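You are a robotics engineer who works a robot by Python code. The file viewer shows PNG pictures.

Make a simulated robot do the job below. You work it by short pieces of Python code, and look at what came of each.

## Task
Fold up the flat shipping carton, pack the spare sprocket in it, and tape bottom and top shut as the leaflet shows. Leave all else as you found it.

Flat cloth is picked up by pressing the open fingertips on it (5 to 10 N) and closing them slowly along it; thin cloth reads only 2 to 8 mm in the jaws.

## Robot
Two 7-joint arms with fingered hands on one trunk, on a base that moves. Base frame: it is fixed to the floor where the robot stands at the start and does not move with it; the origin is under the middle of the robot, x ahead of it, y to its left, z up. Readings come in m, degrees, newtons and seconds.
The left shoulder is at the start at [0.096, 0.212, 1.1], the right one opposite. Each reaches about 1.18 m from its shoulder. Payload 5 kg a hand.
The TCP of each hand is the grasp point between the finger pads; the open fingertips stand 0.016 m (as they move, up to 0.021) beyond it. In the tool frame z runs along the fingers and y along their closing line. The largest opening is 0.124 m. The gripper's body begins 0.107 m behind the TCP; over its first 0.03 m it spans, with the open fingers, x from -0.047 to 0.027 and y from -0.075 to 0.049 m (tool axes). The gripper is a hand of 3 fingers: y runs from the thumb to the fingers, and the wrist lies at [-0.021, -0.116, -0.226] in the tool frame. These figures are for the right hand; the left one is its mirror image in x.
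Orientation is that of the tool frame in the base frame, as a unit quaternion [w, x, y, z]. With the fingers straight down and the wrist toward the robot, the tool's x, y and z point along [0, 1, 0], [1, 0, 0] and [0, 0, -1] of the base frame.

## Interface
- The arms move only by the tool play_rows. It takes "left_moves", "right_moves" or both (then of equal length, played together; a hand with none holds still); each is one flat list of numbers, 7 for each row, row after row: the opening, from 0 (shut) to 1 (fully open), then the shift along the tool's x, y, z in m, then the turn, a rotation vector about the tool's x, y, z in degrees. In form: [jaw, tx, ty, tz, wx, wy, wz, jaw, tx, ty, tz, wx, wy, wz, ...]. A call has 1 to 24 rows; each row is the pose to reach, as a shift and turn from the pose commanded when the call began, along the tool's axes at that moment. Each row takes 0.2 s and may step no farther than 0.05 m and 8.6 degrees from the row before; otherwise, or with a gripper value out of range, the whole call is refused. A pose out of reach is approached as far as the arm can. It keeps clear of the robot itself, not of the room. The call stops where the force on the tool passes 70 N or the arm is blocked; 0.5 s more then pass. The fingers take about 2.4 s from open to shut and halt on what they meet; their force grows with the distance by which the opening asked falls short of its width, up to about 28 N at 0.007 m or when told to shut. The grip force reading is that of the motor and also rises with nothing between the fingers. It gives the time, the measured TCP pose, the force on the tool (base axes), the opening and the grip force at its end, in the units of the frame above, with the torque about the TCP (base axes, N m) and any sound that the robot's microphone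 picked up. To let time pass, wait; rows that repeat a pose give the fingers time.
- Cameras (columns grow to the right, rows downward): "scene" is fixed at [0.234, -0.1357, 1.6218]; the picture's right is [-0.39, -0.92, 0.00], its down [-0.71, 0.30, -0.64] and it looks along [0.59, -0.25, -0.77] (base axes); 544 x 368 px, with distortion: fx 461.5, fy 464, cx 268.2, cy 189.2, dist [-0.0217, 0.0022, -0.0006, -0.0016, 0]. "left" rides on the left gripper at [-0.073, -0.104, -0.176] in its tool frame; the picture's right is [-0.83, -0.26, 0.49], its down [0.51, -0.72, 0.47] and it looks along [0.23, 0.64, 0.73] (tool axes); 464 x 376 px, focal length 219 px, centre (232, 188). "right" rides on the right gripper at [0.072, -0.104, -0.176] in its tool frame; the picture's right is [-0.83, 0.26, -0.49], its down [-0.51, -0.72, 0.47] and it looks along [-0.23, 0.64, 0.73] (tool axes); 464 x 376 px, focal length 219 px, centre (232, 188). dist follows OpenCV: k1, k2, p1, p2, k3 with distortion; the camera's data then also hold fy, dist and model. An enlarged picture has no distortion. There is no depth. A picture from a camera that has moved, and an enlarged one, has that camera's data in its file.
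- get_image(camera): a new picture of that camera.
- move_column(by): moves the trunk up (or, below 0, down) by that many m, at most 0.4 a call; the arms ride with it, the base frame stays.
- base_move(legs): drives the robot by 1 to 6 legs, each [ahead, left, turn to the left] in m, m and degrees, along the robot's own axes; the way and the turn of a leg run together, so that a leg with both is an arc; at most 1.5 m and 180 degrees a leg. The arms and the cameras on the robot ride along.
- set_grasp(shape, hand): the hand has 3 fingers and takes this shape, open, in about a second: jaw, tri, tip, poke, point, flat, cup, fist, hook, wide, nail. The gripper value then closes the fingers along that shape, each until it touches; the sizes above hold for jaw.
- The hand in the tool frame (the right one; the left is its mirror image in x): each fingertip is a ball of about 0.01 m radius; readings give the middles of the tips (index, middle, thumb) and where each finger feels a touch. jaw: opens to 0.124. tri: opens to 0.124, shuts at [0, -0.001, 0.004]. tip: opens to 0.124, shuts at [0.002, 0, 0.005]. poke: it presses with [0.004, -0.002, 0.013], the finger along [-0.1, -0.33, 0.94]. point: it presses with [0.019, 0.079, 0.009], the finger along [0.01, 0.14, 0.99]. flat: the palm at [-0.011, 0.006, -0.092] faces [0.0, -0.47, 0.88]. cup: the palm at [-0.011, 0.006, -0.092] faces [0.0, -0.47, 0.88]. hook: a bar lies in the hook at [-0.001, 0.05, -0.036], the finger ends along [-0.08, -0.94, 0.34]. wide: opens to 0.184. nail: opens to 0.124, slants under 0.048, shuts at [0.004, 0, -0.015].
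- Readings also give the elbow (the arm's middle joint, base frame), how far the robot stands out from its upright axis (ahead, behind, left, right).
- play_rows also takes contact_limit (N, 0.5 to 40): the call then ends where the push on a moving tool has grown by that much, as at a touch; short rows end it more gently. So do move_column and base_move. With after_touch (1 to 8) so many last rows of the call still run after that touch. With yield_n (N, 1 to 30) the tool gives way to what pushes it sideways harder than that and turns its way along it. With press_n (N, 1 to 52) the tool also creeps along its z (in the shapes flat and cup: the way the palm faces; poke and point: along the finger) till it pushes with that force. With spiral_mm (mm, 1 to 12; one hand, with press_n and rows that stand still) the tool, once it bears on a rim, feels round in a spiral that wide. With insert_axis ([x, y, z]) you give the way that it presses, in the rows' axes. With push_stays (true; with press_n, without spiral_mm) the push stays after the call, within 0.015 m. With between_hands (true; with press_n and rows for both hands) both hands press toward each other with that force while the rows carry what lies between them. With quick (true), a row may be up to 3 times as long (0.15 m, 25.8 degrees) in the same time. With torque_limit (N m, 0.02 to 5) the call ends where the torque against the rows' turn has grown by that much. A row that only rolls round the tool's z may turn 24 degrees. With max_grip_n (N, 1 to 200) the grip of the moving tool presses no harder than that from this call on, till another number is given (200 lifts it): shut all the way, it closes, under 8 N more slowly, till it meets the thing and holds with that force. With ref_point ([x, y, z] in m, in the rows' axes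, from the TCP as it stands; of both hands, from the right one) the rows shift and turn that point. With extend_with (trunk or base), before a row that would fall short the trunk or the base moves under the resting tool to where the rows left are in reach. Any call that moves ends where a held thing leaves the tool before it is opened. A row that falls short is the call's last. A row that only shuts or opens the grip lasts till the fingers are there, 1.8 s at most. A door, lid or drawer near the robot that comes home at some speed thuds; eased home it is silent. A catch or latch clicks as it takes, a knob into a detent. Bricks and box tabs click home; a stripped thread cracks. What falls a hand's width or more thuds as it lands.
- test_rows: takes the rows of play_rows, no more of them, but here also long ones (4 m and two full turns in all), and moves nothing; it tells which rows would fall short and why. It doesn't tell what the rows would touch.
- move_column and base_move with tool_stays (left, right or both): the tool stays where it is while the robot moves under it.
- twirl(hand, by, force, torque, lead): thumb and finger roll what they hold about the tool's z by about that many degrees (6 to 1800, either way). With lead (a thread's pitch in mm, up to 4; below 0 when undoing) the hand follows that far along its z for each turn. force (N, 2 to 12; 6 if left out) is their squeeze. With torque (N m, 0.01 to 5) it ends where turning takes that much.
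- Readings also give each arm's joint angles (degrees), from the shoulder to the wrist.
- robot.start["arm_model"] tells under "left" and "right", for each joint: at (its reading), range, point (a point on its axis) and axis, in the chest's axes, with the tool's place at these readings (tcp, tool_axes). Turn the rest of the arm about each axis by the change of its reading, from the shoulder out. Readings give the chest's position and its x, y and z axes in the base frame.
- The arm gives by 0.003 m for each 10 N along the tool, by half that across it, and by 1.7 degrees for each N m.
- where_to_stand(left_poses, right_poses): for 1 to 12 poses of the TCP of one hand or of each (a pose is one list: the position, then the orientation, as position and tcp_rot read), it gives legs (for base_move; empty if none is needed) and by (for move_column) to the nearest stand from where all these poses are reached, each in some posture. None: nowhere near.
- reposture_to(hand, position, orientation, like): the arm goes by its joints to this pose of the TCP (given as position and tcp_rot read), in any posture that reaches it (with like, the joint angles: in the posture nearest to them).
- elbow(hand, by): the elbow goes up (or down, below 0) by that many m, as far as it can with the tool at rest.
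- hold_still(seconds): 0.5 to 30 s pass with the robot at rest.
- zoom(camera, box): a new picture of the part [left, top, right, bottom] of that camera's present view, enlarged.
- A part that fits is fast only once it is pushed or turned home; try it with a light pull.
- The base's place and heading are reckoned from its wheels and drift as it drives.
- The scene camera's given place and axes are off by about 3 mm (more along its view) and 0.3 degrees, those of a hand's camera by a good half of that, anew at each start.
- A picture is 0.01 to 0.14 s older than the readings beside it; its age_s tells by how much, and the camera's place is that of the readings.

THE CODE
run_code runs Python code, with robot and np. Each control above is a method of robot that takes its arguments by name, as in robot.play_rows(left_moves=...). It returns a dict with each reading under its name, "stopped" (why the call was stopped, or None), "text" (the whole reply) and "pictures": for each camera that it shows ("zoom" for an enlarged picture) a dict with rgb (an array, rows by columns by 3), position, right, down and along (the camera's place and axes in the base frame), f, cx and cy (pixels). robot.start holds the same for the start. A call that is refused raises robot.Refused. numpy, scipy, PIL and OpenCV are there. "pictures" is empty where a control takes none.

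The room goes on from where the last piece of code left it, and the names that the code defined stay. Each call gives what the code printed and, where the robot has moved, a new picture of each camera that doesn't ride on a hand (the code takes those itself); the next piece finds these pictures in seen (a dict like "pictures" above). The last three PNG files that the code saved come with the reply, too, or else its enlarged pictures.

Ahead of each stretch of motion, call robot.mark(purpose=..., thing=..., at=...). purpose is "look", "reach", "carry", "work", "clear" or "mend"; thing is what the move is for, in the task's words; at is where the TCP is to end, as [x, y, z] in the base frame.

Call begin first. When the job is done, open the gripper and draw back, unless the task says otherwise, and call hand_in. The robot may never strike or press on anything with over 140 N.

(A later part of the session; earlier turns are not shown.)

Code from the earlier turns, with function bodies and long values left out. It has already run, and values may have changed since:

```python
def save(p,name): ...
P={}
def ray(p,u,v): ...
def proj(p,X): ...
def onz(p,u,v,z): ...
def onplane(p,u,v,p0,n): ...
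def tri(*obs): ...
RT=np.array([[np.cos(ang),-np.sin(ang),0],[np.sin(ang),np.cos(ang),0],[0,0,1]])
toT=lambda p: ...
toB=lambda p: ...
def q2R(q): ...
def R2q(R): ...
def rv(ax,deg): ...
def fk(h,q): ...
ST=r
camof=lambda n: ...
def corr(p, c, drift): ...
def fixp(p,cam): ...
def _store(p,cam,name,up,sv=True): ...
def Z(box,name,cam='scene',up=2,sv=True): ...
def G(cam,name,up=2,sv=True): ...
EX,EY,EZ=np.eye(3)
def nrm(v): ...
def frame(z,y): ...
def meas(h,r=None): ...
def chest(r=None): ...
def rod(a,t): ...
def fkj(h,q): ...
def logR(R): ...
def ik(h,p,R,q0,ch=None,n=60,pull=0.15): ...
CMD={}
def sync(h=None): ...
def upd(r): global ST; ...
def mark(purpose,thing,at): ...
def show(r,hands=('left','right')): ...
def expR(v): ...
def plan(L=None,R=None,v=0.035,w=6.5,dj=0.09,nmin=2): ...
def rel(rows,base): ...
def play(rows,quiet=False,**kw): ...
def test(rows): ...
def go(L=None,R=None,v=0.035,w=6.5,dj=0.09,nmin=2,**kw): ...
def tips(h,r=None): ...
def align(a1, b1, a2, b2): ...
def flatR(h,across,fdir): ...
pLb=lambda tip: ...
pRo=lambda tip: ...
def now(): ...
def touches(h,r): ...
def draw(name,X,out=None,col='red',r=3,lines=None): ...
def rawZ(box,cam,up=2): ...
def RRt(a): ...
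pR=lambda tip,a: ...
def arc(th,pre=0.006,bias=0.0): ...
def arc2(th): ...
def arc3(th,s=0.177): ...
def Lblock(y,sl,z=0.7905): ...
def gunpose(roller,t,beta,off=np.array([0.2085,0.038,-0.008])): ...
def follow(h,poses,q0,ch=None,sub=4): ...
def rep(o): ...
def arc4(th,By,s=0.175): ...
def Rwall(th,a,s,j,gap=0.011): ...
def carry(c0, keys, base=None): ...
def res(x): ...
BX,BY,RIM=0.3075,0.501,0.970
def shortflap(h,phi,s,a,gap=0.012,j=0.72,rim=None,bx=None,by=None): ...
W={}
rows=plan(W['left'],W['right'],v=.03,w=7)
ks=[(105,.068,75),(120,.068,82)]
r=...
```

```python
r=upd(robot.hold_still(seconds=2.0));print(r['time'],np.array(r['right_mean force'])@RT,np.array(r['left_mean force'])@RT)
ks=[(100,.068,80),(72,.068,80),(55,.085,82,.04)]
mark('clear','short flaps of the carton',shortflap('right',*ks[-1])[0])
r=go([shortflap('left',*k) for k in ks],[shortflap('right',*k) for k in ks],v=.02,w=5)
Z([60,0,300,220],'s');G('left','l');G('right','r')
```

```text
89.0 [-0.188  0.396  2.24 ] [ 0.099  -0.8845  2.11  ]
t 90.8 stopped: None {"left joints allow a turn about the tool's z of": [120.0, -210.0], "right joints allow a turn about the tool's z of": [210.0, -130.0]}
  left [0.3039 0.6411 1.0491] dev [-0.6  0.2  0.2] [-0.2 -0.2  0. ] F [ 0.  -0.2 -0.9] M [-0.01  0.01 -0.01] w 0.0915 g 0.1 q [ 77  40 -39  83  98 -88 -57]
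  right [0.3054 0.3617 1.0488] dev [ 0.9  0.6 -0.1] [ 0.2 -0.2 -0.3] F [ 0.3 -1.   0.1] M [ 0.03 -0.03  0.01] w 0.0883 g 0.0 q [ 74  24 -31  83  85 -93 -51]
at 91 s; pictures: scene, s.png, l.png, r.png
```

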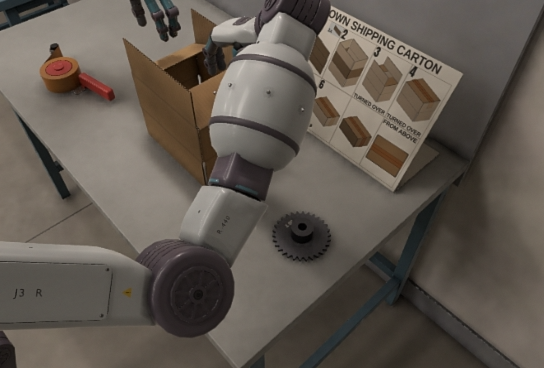

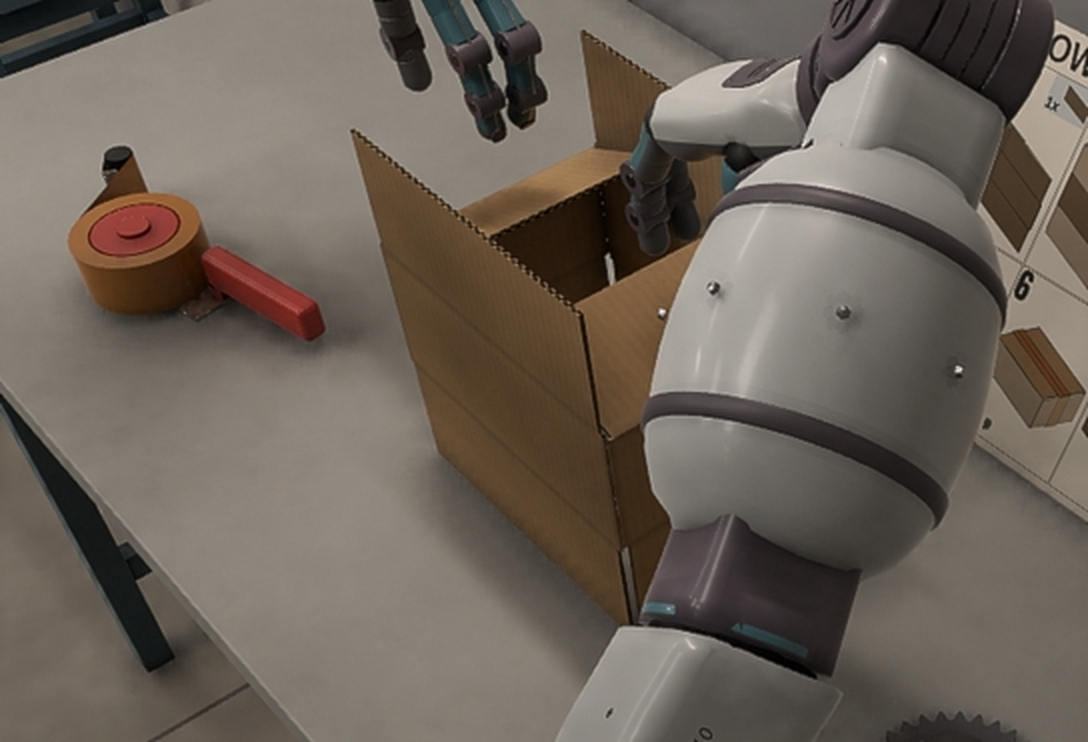

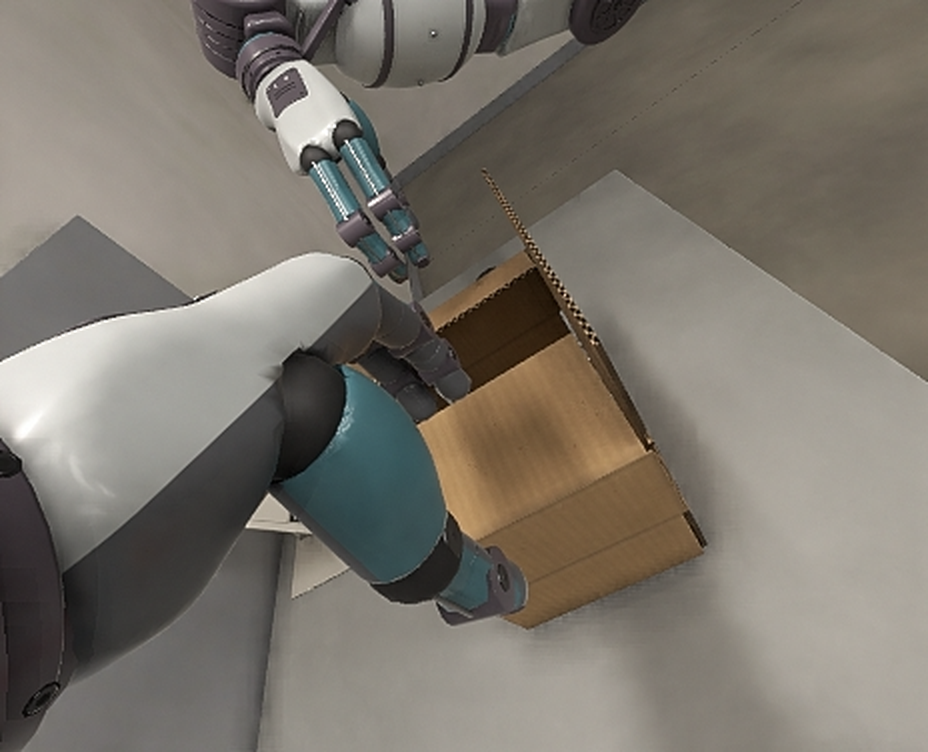

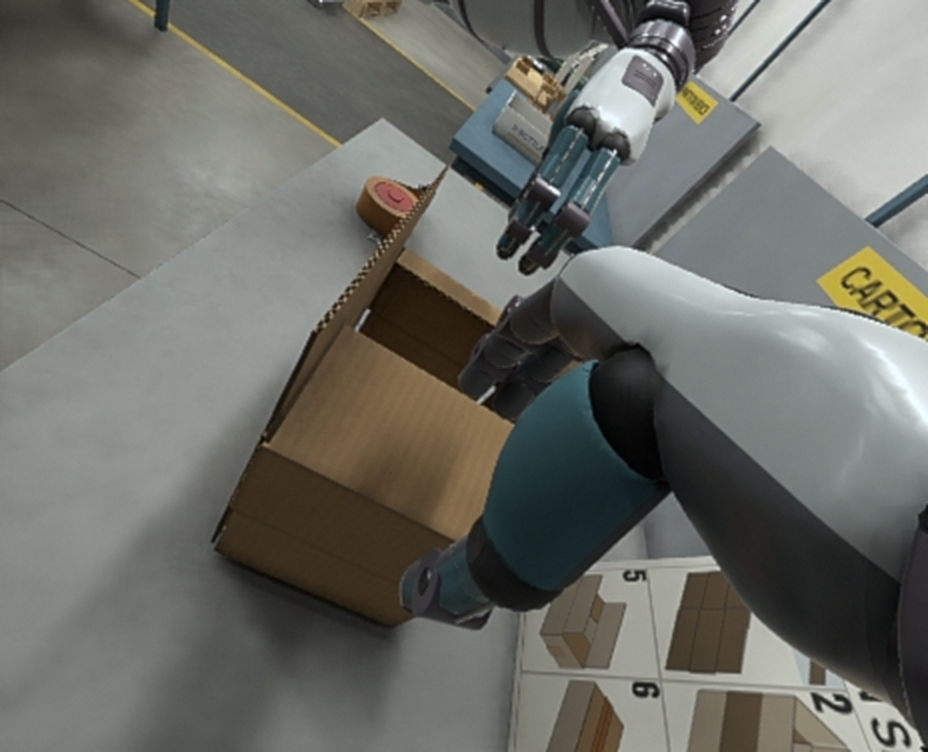

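```python
P['gunC']['im'].save('gunC.png')
def segd(a,b,c,d):
    t=np.linspace(0,1,12)[:,None];A=a+(b-a)*t;B=c+(d-c)*t;return np.linalg.norm(A[:,None]-B[None],axis=2)
def balls(h,p,R,js,wide=False):
    sg=1 if h=='right' else -1;o=[]
    for f in np.linspace(0,1,6): o.append((js[1]+(js[3]-js[1])*f,0.065))
    for f,r_ in((0,.07),(.2,.055),(.4,.07),(.55,.082),(.7,.075),(.85,.05),(1,.062)): o.append((js[3]+(js[5]-js[3])*f,r_))
    for v,r_ in(([-.021*sg,-.07,-.165],.04),([-.012*sg,-.01,-.115],.04),([-.004*sg,.03,-.085],.032),([0,-.05,-.08],.025),([.072*sg,-.104,-.176],.022),([0,.04,-.03],.025),([0,-.04,-.03],.02)): o.append((p+R@v,r_))
    return o
def boxd(bs,lo,hi): return min(np.linalg.norm(np.maximum(0,np.maximum(np.array(lo)-c,c-np.array(hi))))-r_ for c,r_ in bs)
def pair(b1,b2): return min(np.linalg.norm(c-d)-r_-s for c,r_ in b1 for d,s in b2)
gu=nrm([-0.2017,0.9794,0]);gw=np.cross(gu,EZ);RG0=np.array([gu,gw,-EZ]).T
TILT=30;Rg=RG0@rv(EY,TILT);pg=np.array([0.197,0.897,0.813])
c0,C0=chest();ch=(c0+[0,.12,0],C0)
Rn=frame(-EZ,EX)
lp=(np.array([.3075,.60,1.17]),Rn);ql=follow('left',[lp],ST['left_joint angles'],ch);rep(ql);bl=balls('left',*lp,ql[0][3])
ps=[(np.array([.17,.36,1.12]),rv(EX,20)@rv(EZ,25)@Rn),(np.array([.10,.55,1.02]),Rg),(np.array([.13,.75,.96]),Rg),(pg-.08*Rg[:,2],Rg),(pg,Rg)]
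o=follow('right',ps,ST['right_joint angles'],ch);rep(o)
for (p,R),x_ in zip(ps,o):
    b=balls('right',p,R,x_[3]);print('box %.3f left %.3f'%(boxd(b,[.214,.367,.78],[.402,.635,1.06]),pair(b,bl)))
```

```text
[117.  35. -87. 104.  62. -82.  71.] err 0.000 m 32 elb [0.01 1.02 1.35] wr [0.19 0.62 1.4 ]
     [ 64.  63. -33. 123.  77. -63.  28.] err 0.000 m 21 elb [-0.23 -0.06  1.15] wr [0.07 0.22 1.31]
     [ 64.  49. -52. 133.  49. -66.  69.] err 0.000 m 11 elb [-0.17  0.02  1.07] wr [0.01 0.4  1.2 ]
     [ 71.  25. -68. 118.  32. -69.  79.] err 0.000 m 25 elb [-0.06  0.18  1.03] wr [0.04 0.6  1.14]
     [ 72.  12. -73.  95.  29. -59.  77.] err 0.000 m 34 elb [-0.03  0.29  1.02] wr [0.12 0.71 1.07]
     [ 68.   7. -76.  87.  24. -54.  78.] err 0.000 m 29 elb [-0.05  0.33  0.99] wr [0.11 0.75 1.  ]
box 0.069 left 0.183
box 0.047 left 0.138
box 0.053 left 0.149
box 0.057 left 0.144
box 0.077 left 0.196
at 91 s; pictures: gunC.png
```

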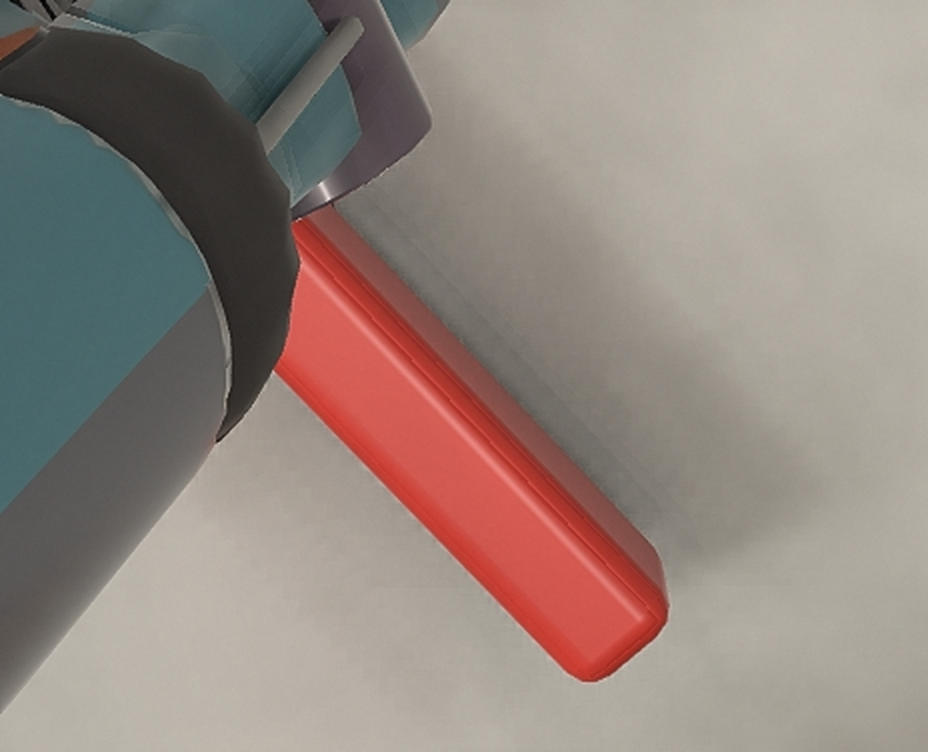

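```python
Lp=[(np.array([.305,.635,1.11]),),(np.array([.3075,.48,1.17]),Rn,1.0)]
Rp=[(np.array([.295,.32,1.10]),),(np.array([.17,.27,1.11]),rv(EX,20)@rv(EZ,25)@Rn,0.55)]
rows=plan(Lp,Rp,v=.035,w=7.5);t=test(rows)
if 'every row' in t['text']:
    mark('reach','tape gun',Rp[-1][0]);r=play(rows)
    mark('reach','tape gun',Rp[-1][0]+[0,.12,0])
    r=upd(robot.base_move(legs=[[0.0,0.12,0.0]]));sync();show(r);print(toT([*r['robot x, y, heading'][:2],0]),r['robot x, y, heading'],toT(r['right_elbow']),toT(r['left_elbow']))
    G('left','l');G('right','r')
```

```text
test 16 rows: every row is in reach
left fingertips at the last pose, as now bent (base frame): [[1.086, -0.381, 1.166], [1.11, -0.372, 1.166], [1.058, -0.274, 1.167]]
right fingertips at the last pose, as now bent (base frame): [[0.879, -0.302, 1.115], [0.862, -0.318, 1.108], [0.798, -0.229, 1.098]]
t 94.5 stopped: None {"left joints allow a turn about the tool's z of": [210.0, -130.0], "right joints allow a turn about the tool's z of": [130.0, -200.0]}
  left [0.3068 0.4816 1.1713] dev [-0.7  1.6  1.3] [ 0.   0.2 -0. ] F [ 0.4 -0.4  0. ] M [-0.03  0.   -0.01] w 0.1181 g 0.0 q [  92   27  -53  104   44 -103   56]
  right [0.1696 0.2713 1.1097] dev [-0.4  1.3 -0.3] [-0.1 -0.2 -0.1] F [ 0.1 -0.3  0.1] M [ 0.01  0.06 -0.01] w 0.0684 g 0.1 q [ 52  42 -14 124  65 -83  24]
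t 96.3 stopped: None {}
  left [0.3083 0.5938 1.1713] dev [0. 0. 0.] [0. 0. 0.] F [-0.2 -0.6 -0.6] M [ 0.05 -0.01 -0.01] w 0.1181 g 0.0 q [  92   27  -53  104   44 -103   56]
  right [0.1724 0.3859 1.1086] dev [0. 0. 0.] [0. 0. 0.] F [-0.2 -1.1 -0.1] M [0.04 0.01 0.01] w 0.0684 g 0.0 q [ 53  42 -14 124  66 -83  24]
[-0.4533  0.5704  0.    ] [0.9071, 0.4194, -71.5] [-0.1923  0.038   1.0121] [0.027  0.9676 1.1807]
at 96 s; pictures: scene, l.png, r.png
```

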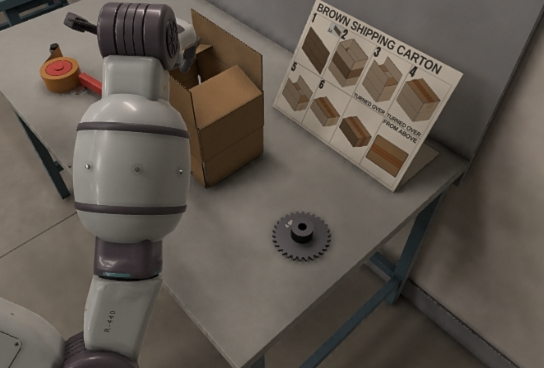

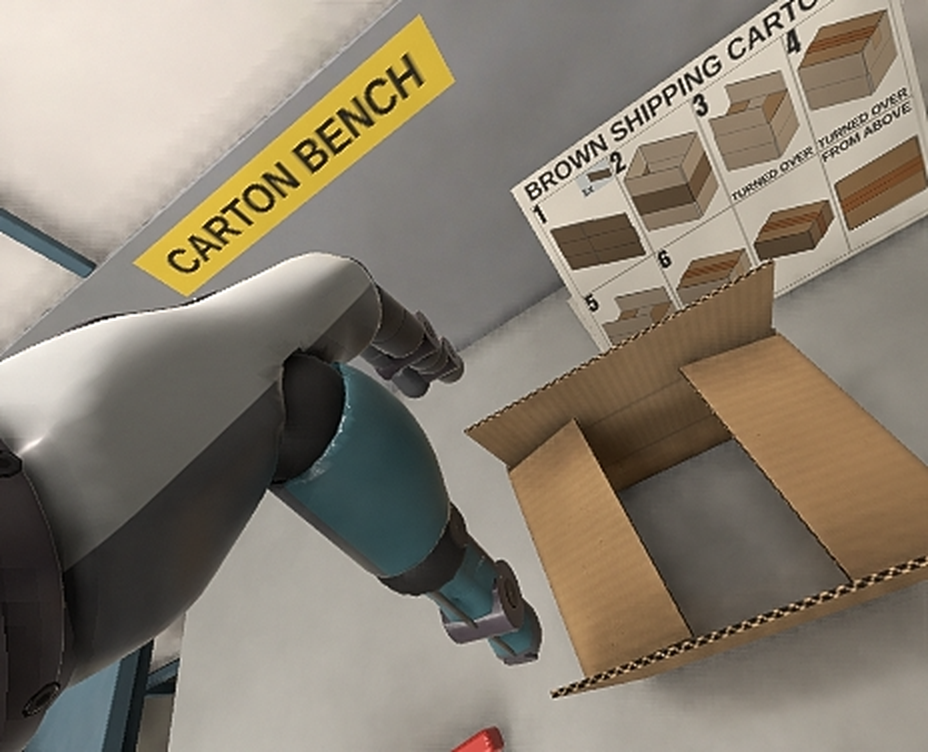

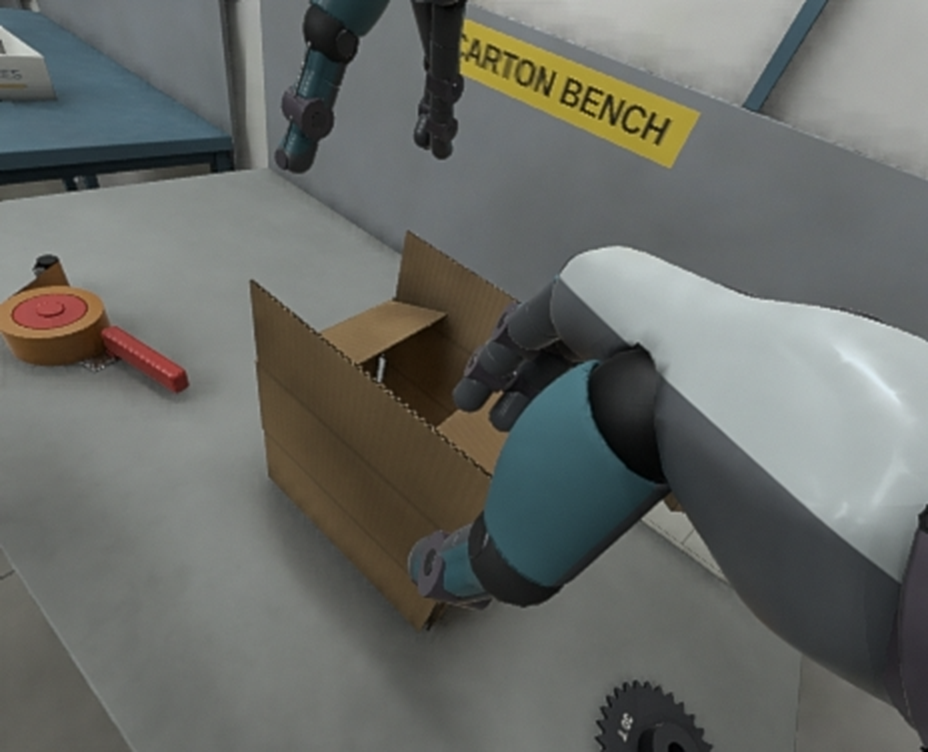

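```python
print('far-left top',*tri(('l',464,431),('r',408,231)),'near-left top',*tri(('l',551,695),('r',251,280)))
print([onz('l',u,v,1.058).round(4) for u,v in[(464,431),(773,261),(551,695)]],onz('r',427,629,.78),onz('r',268,475,.78))
Z([60,0,300,220],'s');print([onz('s',u,v,1.058).round(4) for u,v in[(583,32),(821,189)]],onz('s',632,634,.78))
def real(h):
    c,C=chest();p,R,js,_=fkj(h,ST[h+'_joint angles']);return balls(h,*meas(h),js@C.T+c)
bl=real('left')
ps=[(np.array([.10,.55,1.02]),Rg),(np.array([.13,.75,.95]),Rg),(pg-.08*Rg[:,2],Rg),(pg,Rg)]
o=follow('right',ps,ST['right_joint angles'])
for (p,R),x_ in zip(ps,o):
    b=balls('right',p,R,x_[3]);print('box %.3f left %.3f'%(boxd(b,[.214,.367,.78],[.402,.635,1.06]),pair(b,bl)))
rows=plan(R=ps[:3],v=.035,w=7);test(rows)
```

```text
far-left top [0.4042 0.6277 1.062 ] [0.0004 0.0004] near-left top [0.2187 0.6272 1.063 ] [0.0001 0.0001]
[array([0.4066, 0.6295, 1.058 ]), array([0.4001, 0.3717, 1.058 ]), array([0.2189, 0.6291, 1.058 ])] [0.2204 0.3699 0.78  ] [0.2183 0.6302 0.78  ]
[array([0.4067, 0.6346, 1.058 ]), array([0.4015, 0.378 , 1.058 ])] [0.2142 0.3764 0.78  ]
box 0.047 left 0.137
box 0.053 left 0.090
box 0.057 left 0.097
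box 0.076 left 0.132
test 18 rows: every row is in reach
right fingertips at the last pose, as now bent (base frame): [[1.43, -0.136, 0.882], [1.413, -0.146, 0.87], [1.377, -0.064, 0.879]]
at 96 s; pictures: scene, s.png
```

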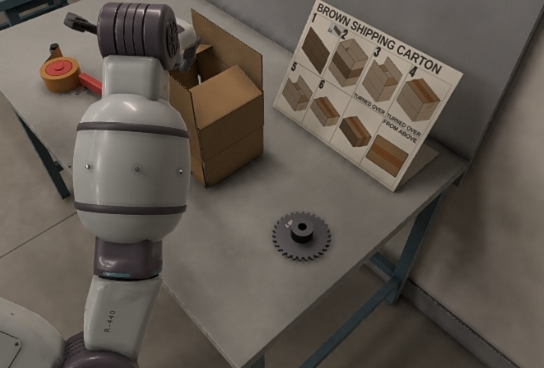

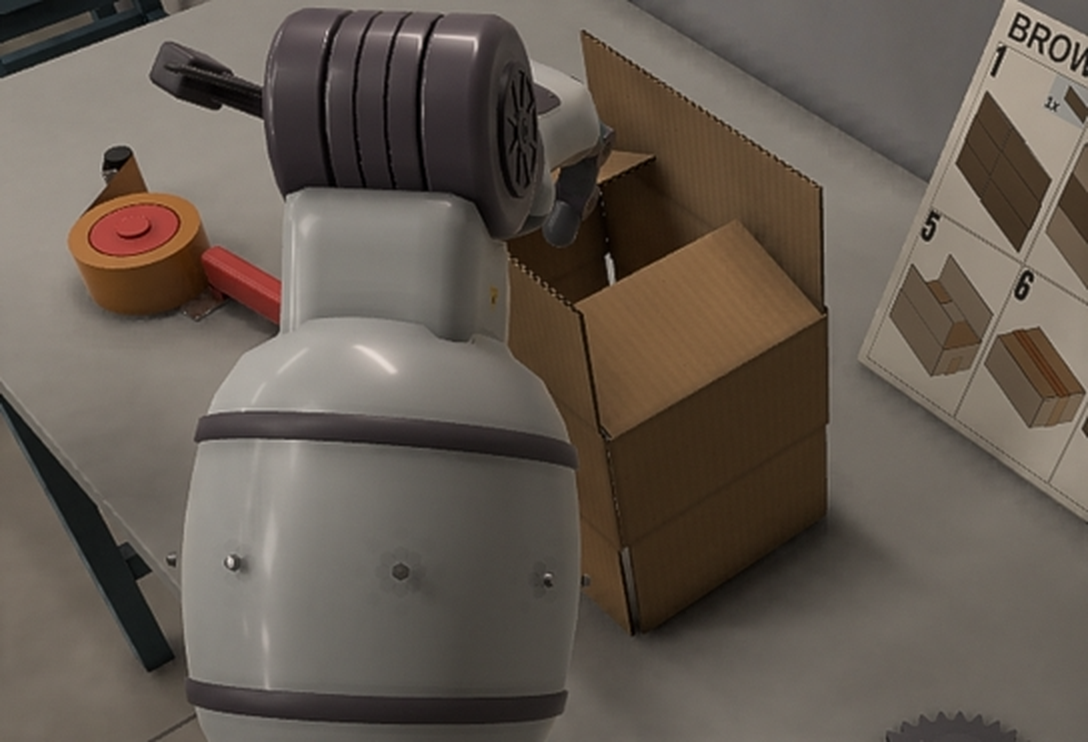

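```python
mark('reach','tape gun',pg-.08*Rg[:,2])
r=play(rows);print(toT(r['right_elbow']),toT(r['left_elbow']))
G('right','r',3);Z([60,120,300,330],'r2','right');Z([25,30,135,115],'s')
```

```text
t 100.9 stopped: None {"right joints allow a turn about the tool's z of": [80.0, -170.0]}
  right [0.205  0.858  0.8827] dev [-0.1  0.2  0.4] [-0.1  0.   0.1] F [-0.8 -0.  -0.1] M [ 0.01 -0.    0.02] w 0.0684 g 0.1 q [ 57   4 -54  96  22 -68  58]
[-0.1064  0.3554  0.9294] [0.027  0.9676 1.1807]
at 101 s; pictures: scene, r.png, r2.png, s.png
```

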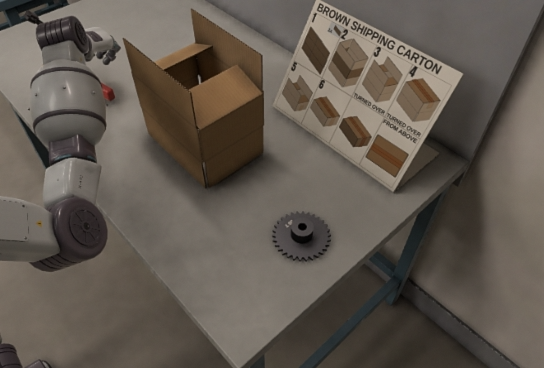

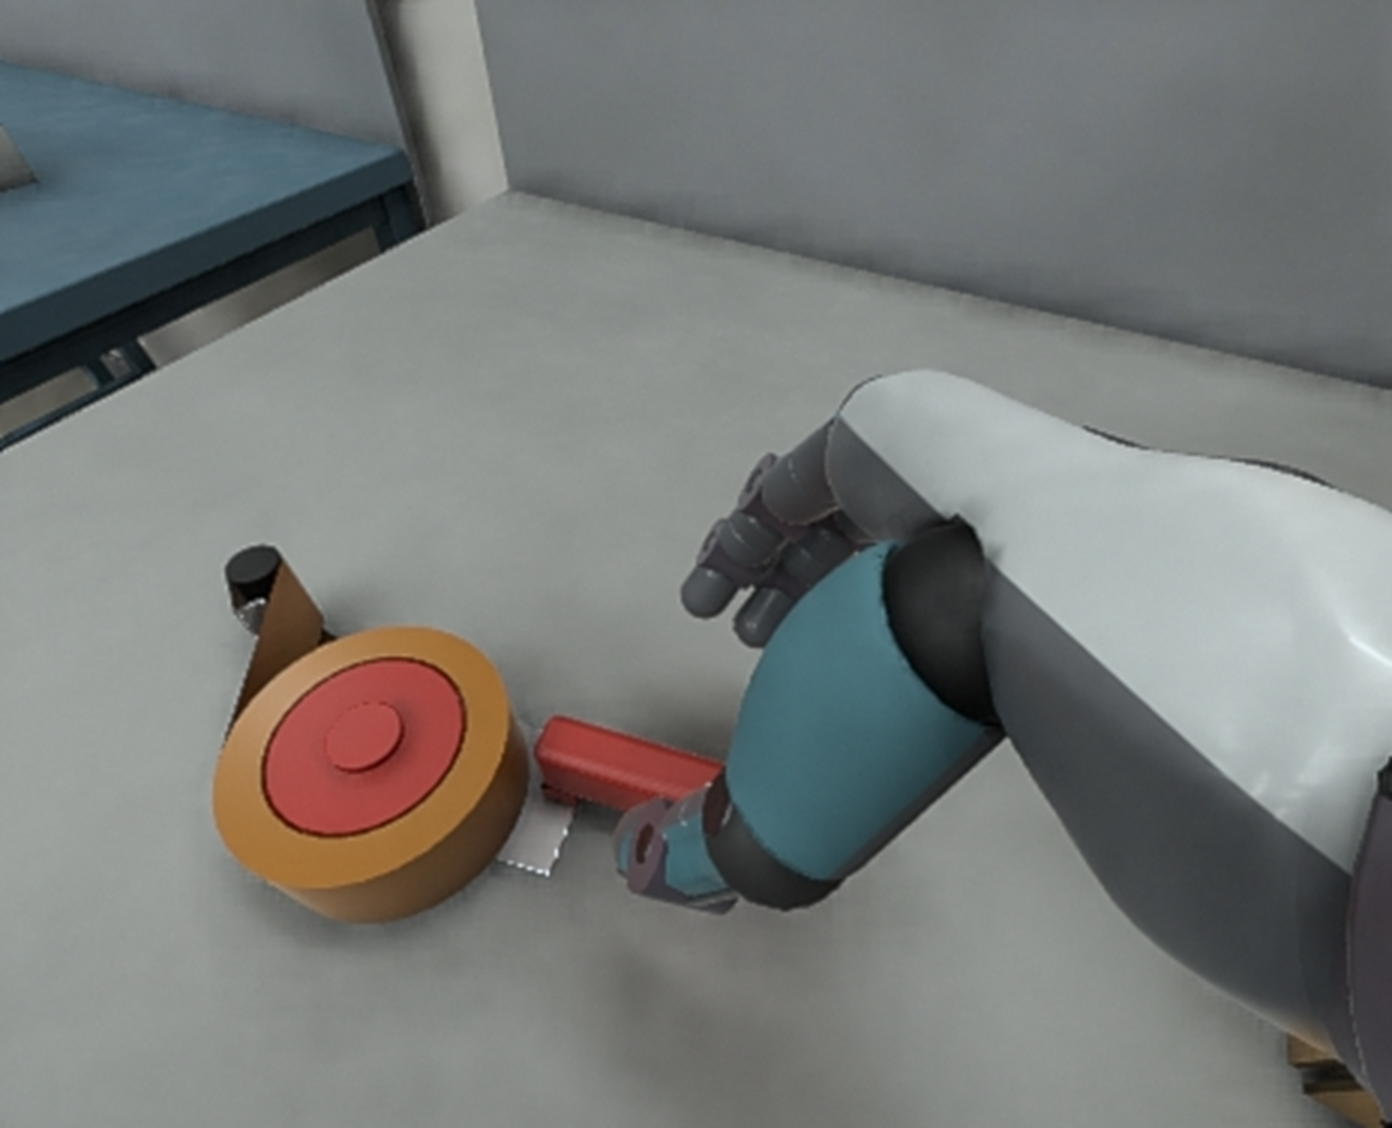

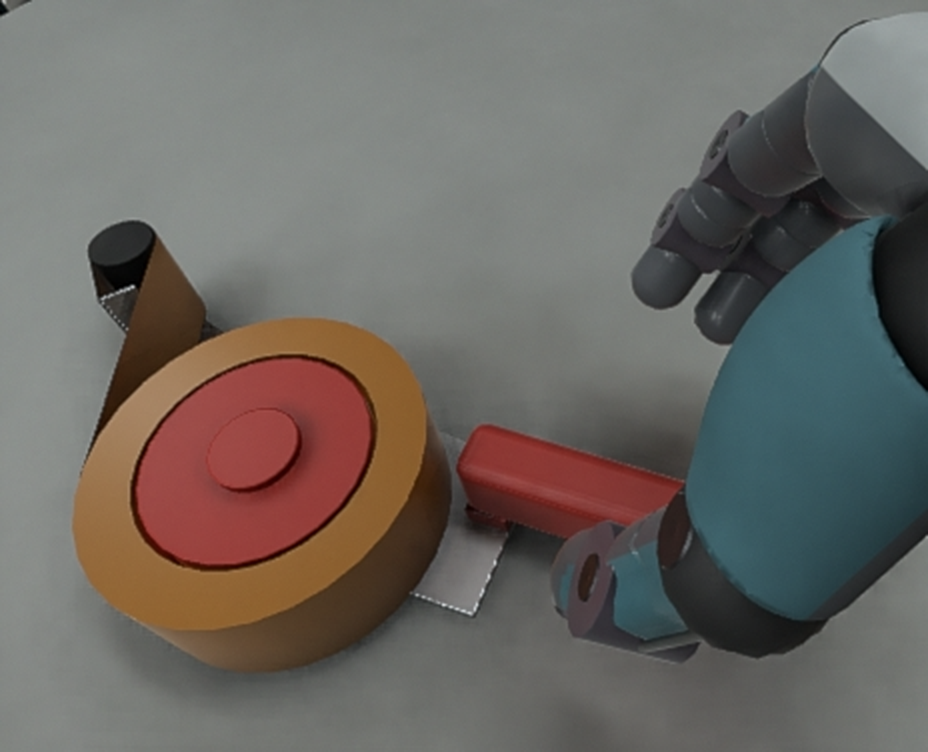

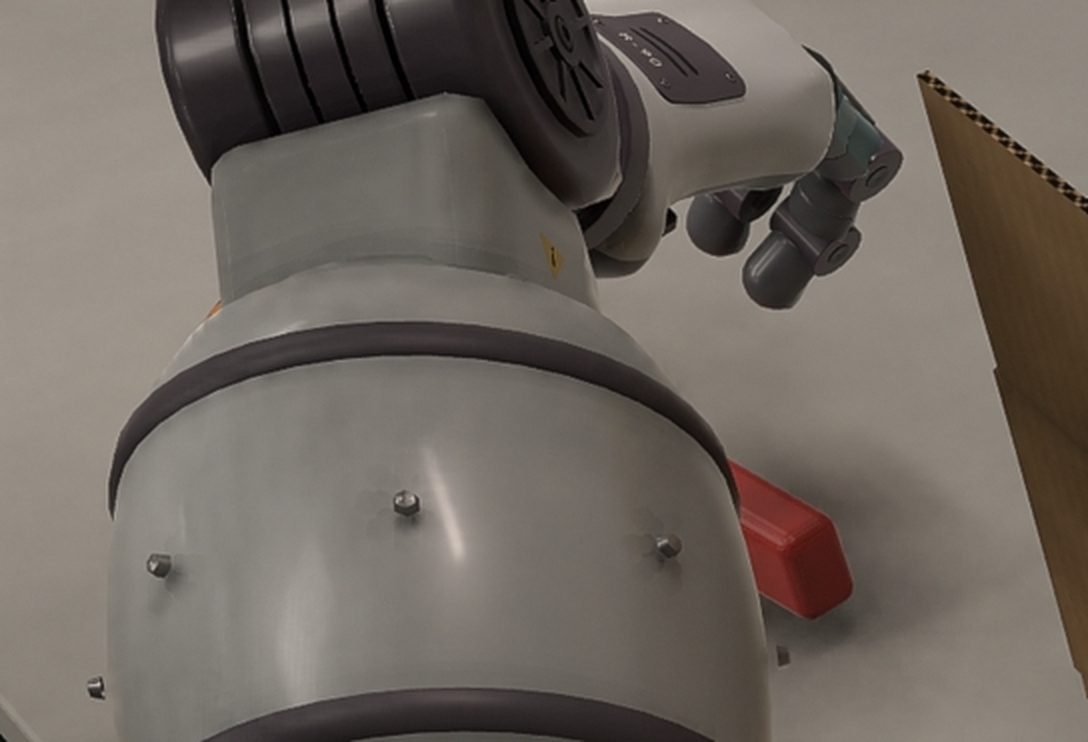

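```python
P['r2g']=P['r2']
print('roller',*tri(('r2g',121,244),('gunB',336,240)))
print('blade tip',*tri(('r2g',101,297),('gunB',271,582)))
print('blade root',*tri(('r2g',134,287),('gunB',405,573)))
print('hub',*tri(('r2g',252,447),('gunA',459,645)))
print('plate',onz('r2g',473,613,.7825),onz('r2g',513,525,.7825),onz('r2g',415,594,.7825))
for z in(.822,.825):
    print(z,'root near',onz('r2g',459,463,z),'root far',onz('r2g',482,426,z),'far edge',onz('r2g',684,482,z),'near edge',onz('r2g',625,512,z))
    print('  C',[onz('gunC',u,v,z).round(4) for u,v in[(275,368),(578,678),(298,222),(655,592),(622,660)]])
print('bottom near edge',onz('r2g',470,504,.794),onz('r2g',565,539,.794))
```

```text
roller [0.196  1.0916 0.8366] [0.0018 0.0018]
blade tip [0.1738 1.0742 0.8383] [0.0022 0.0022]
blade root [0.1836 1.0691 0.8362] [0.0016 0.0016]
hub [0.1553 0.9787 0.8382] [0.0015 0.0015]
plate [0.1564 0.9024 0.7825] [0.1886 0.9073 0.7825] [0.1523 0.9242 0.7825]
0.822 root near [0.1871 0.9225 0.822 ] root far [0.2021 0.9236 0.822 ] far edge [0.216  0.8518 0.822 ] near edge [0.1979 0.8644 0.822 ]
  C [array([0.1897, 0.8706, 0.822 ]), array([0.2028, 0.7982, 0.822 ]), array([0.2064, 0.8883, 0.822 ]), array([0.2219, 0.8045, 0.822 ]), array([0.2108, 0.7971, 0.822 ])]
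0.825 root near [0.1862 0.9211 0.825 ] root far [0.201  0.9223 0.825 ] far edge [0.2147 0.8513 0.825 ] near edge [0.1969 0.8638 0.825 ]
  C [array([0.1904, 0.871 , 0.825 ]), array([0.2034, 0.7992, 0.825 ]), array([0.2069, 0.8885, 0.825 ]), array([0.2223, 0.8055, 0.825 ]), array([0.2113, 0.7981, 0.825 ])]
bottom near edge [0.1847 0.9217 0.794 ] [0.1896 0.8845 0.794 ]
at 101 s; pictures: none, as the robot has not moved
```

```python
gu=nrm([-0.181,0.9835,0]);gw=np.cross(gu,EZ);RG0=np.array([gu,gw,-EZ]).T;Rg=RG0@rv(EY,TILT);pg=np.array([0.197,0.898,0.8135])
G0=np.array([0.1953,1.0925,0.8095])   # roller's middle as the gun lay at first
mark('reach','tape gun',pg)
r=go(R=[(pg-.02*Rg[:,2],Rg,.45),(pg,Rg,.36)],v=.02,quiet=True)
r=play({'right':[(pg,Rg,0.0)]*2});print(r['right_fingertips'],tips('right'),touches('right',r))
G('right','r',3)
```

```text
t 104.5 stopped: None {'left_mean force': [0.0, 0.04, 0.05], 'right_mean force': [-0.13, -0.24, 0.21], 'right_touch': [[0.0084, 0.0105, 0.005], [-0.0164, 0.0093, 0.0043], [-0.0004, -0.0121, 0.0039]], "right joints allow a turn about the tool's z of": [140.0, -50.0]}
  right [0.1959 0.8987 0.8133] dev [-1.1  0.7 -0.2] [0.1 0.  0.2] F [0.1 0.7 0. ] M [ 0.06 -0.03  0.04] w 0.017 g 27.8 q [ 54   0 -57  88  16 -61  60]
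[[0.0081, 0.0172, 0.0048], [-0.016, 0.0174, 0.0046], [0.0, -0.02, 0.0032]] [[0.2111 0.9112 0.8132]
 [0.2152 0.8906 0.8013]
 [0.176  0.8966 0.8105]] [[0.2044, 0.9103, 0.8132], [0.2073, 0.8887, 0.8013], [0.1837, 0.8981, 0.8097]]
at 105 s; pictures: scene, r.png
```

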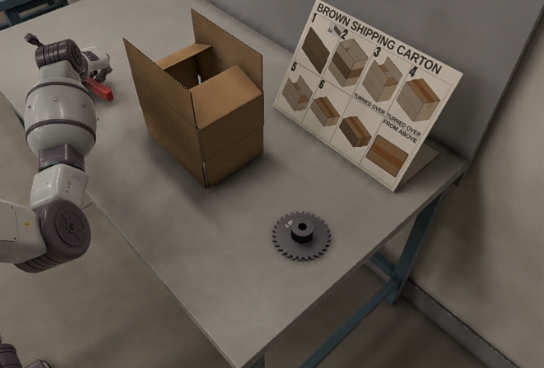

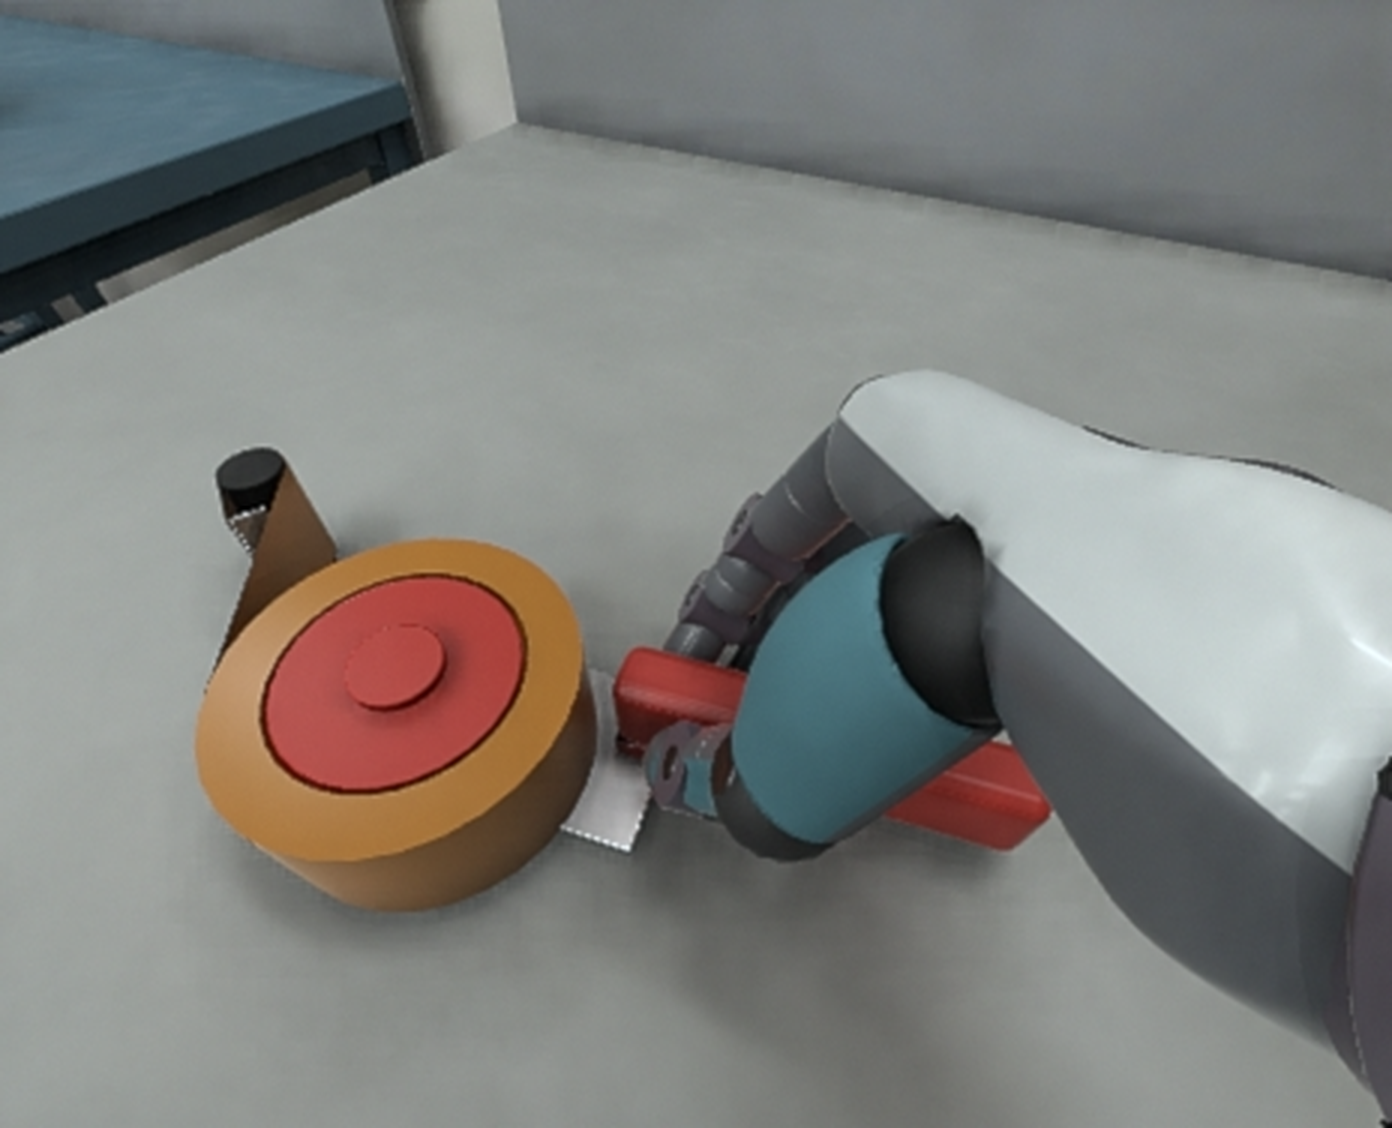

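```python
GBOX=[50,130,370,320]
Z(GBOX,'gref','right',3);REFPOSE=meas('right')
mark('carry','tape gun',pg+[0,0,.04])
r=go(R=[(pg+[0,-.003,.04],Rg,0)],v=.012);print(r['right_fingertips'],touches('right',r))
Z(GBOX,'g1','right',3)
```

```text
t 106.2 stopped: None {'right_touch': [[0.0082, 0.0084, 0.0053], [-0.0162, 0.009, 0.0034], [-0.0014, -0.0127, 0.0028]], "right joints allow a turn about the tool's z of": [90.0, -210.0]}
  right [0.1952 0.895  0.8535] dev [-1.8 -0.   0. ] [-0.1  0.1  0.2] F [-0.1 -0.4 -4.9] M [-0.22 -0.14  0.  ] w 0.0165 g 27.9 q [ 55   0 -56  92  17 -65  61]
[[0.0081, 0.0172, 0.0048], [-0.0159, 0.016, 0.0034], [-0.0007, -0.0193, 0.0032]] [[0.2017, 0.9061, 0.853], [0.2063, 0.8845, 0.8425], [0.1827, 0.8928, 0.8504]]
at 106 s; pictures: scene, gref.png, g1.png
```

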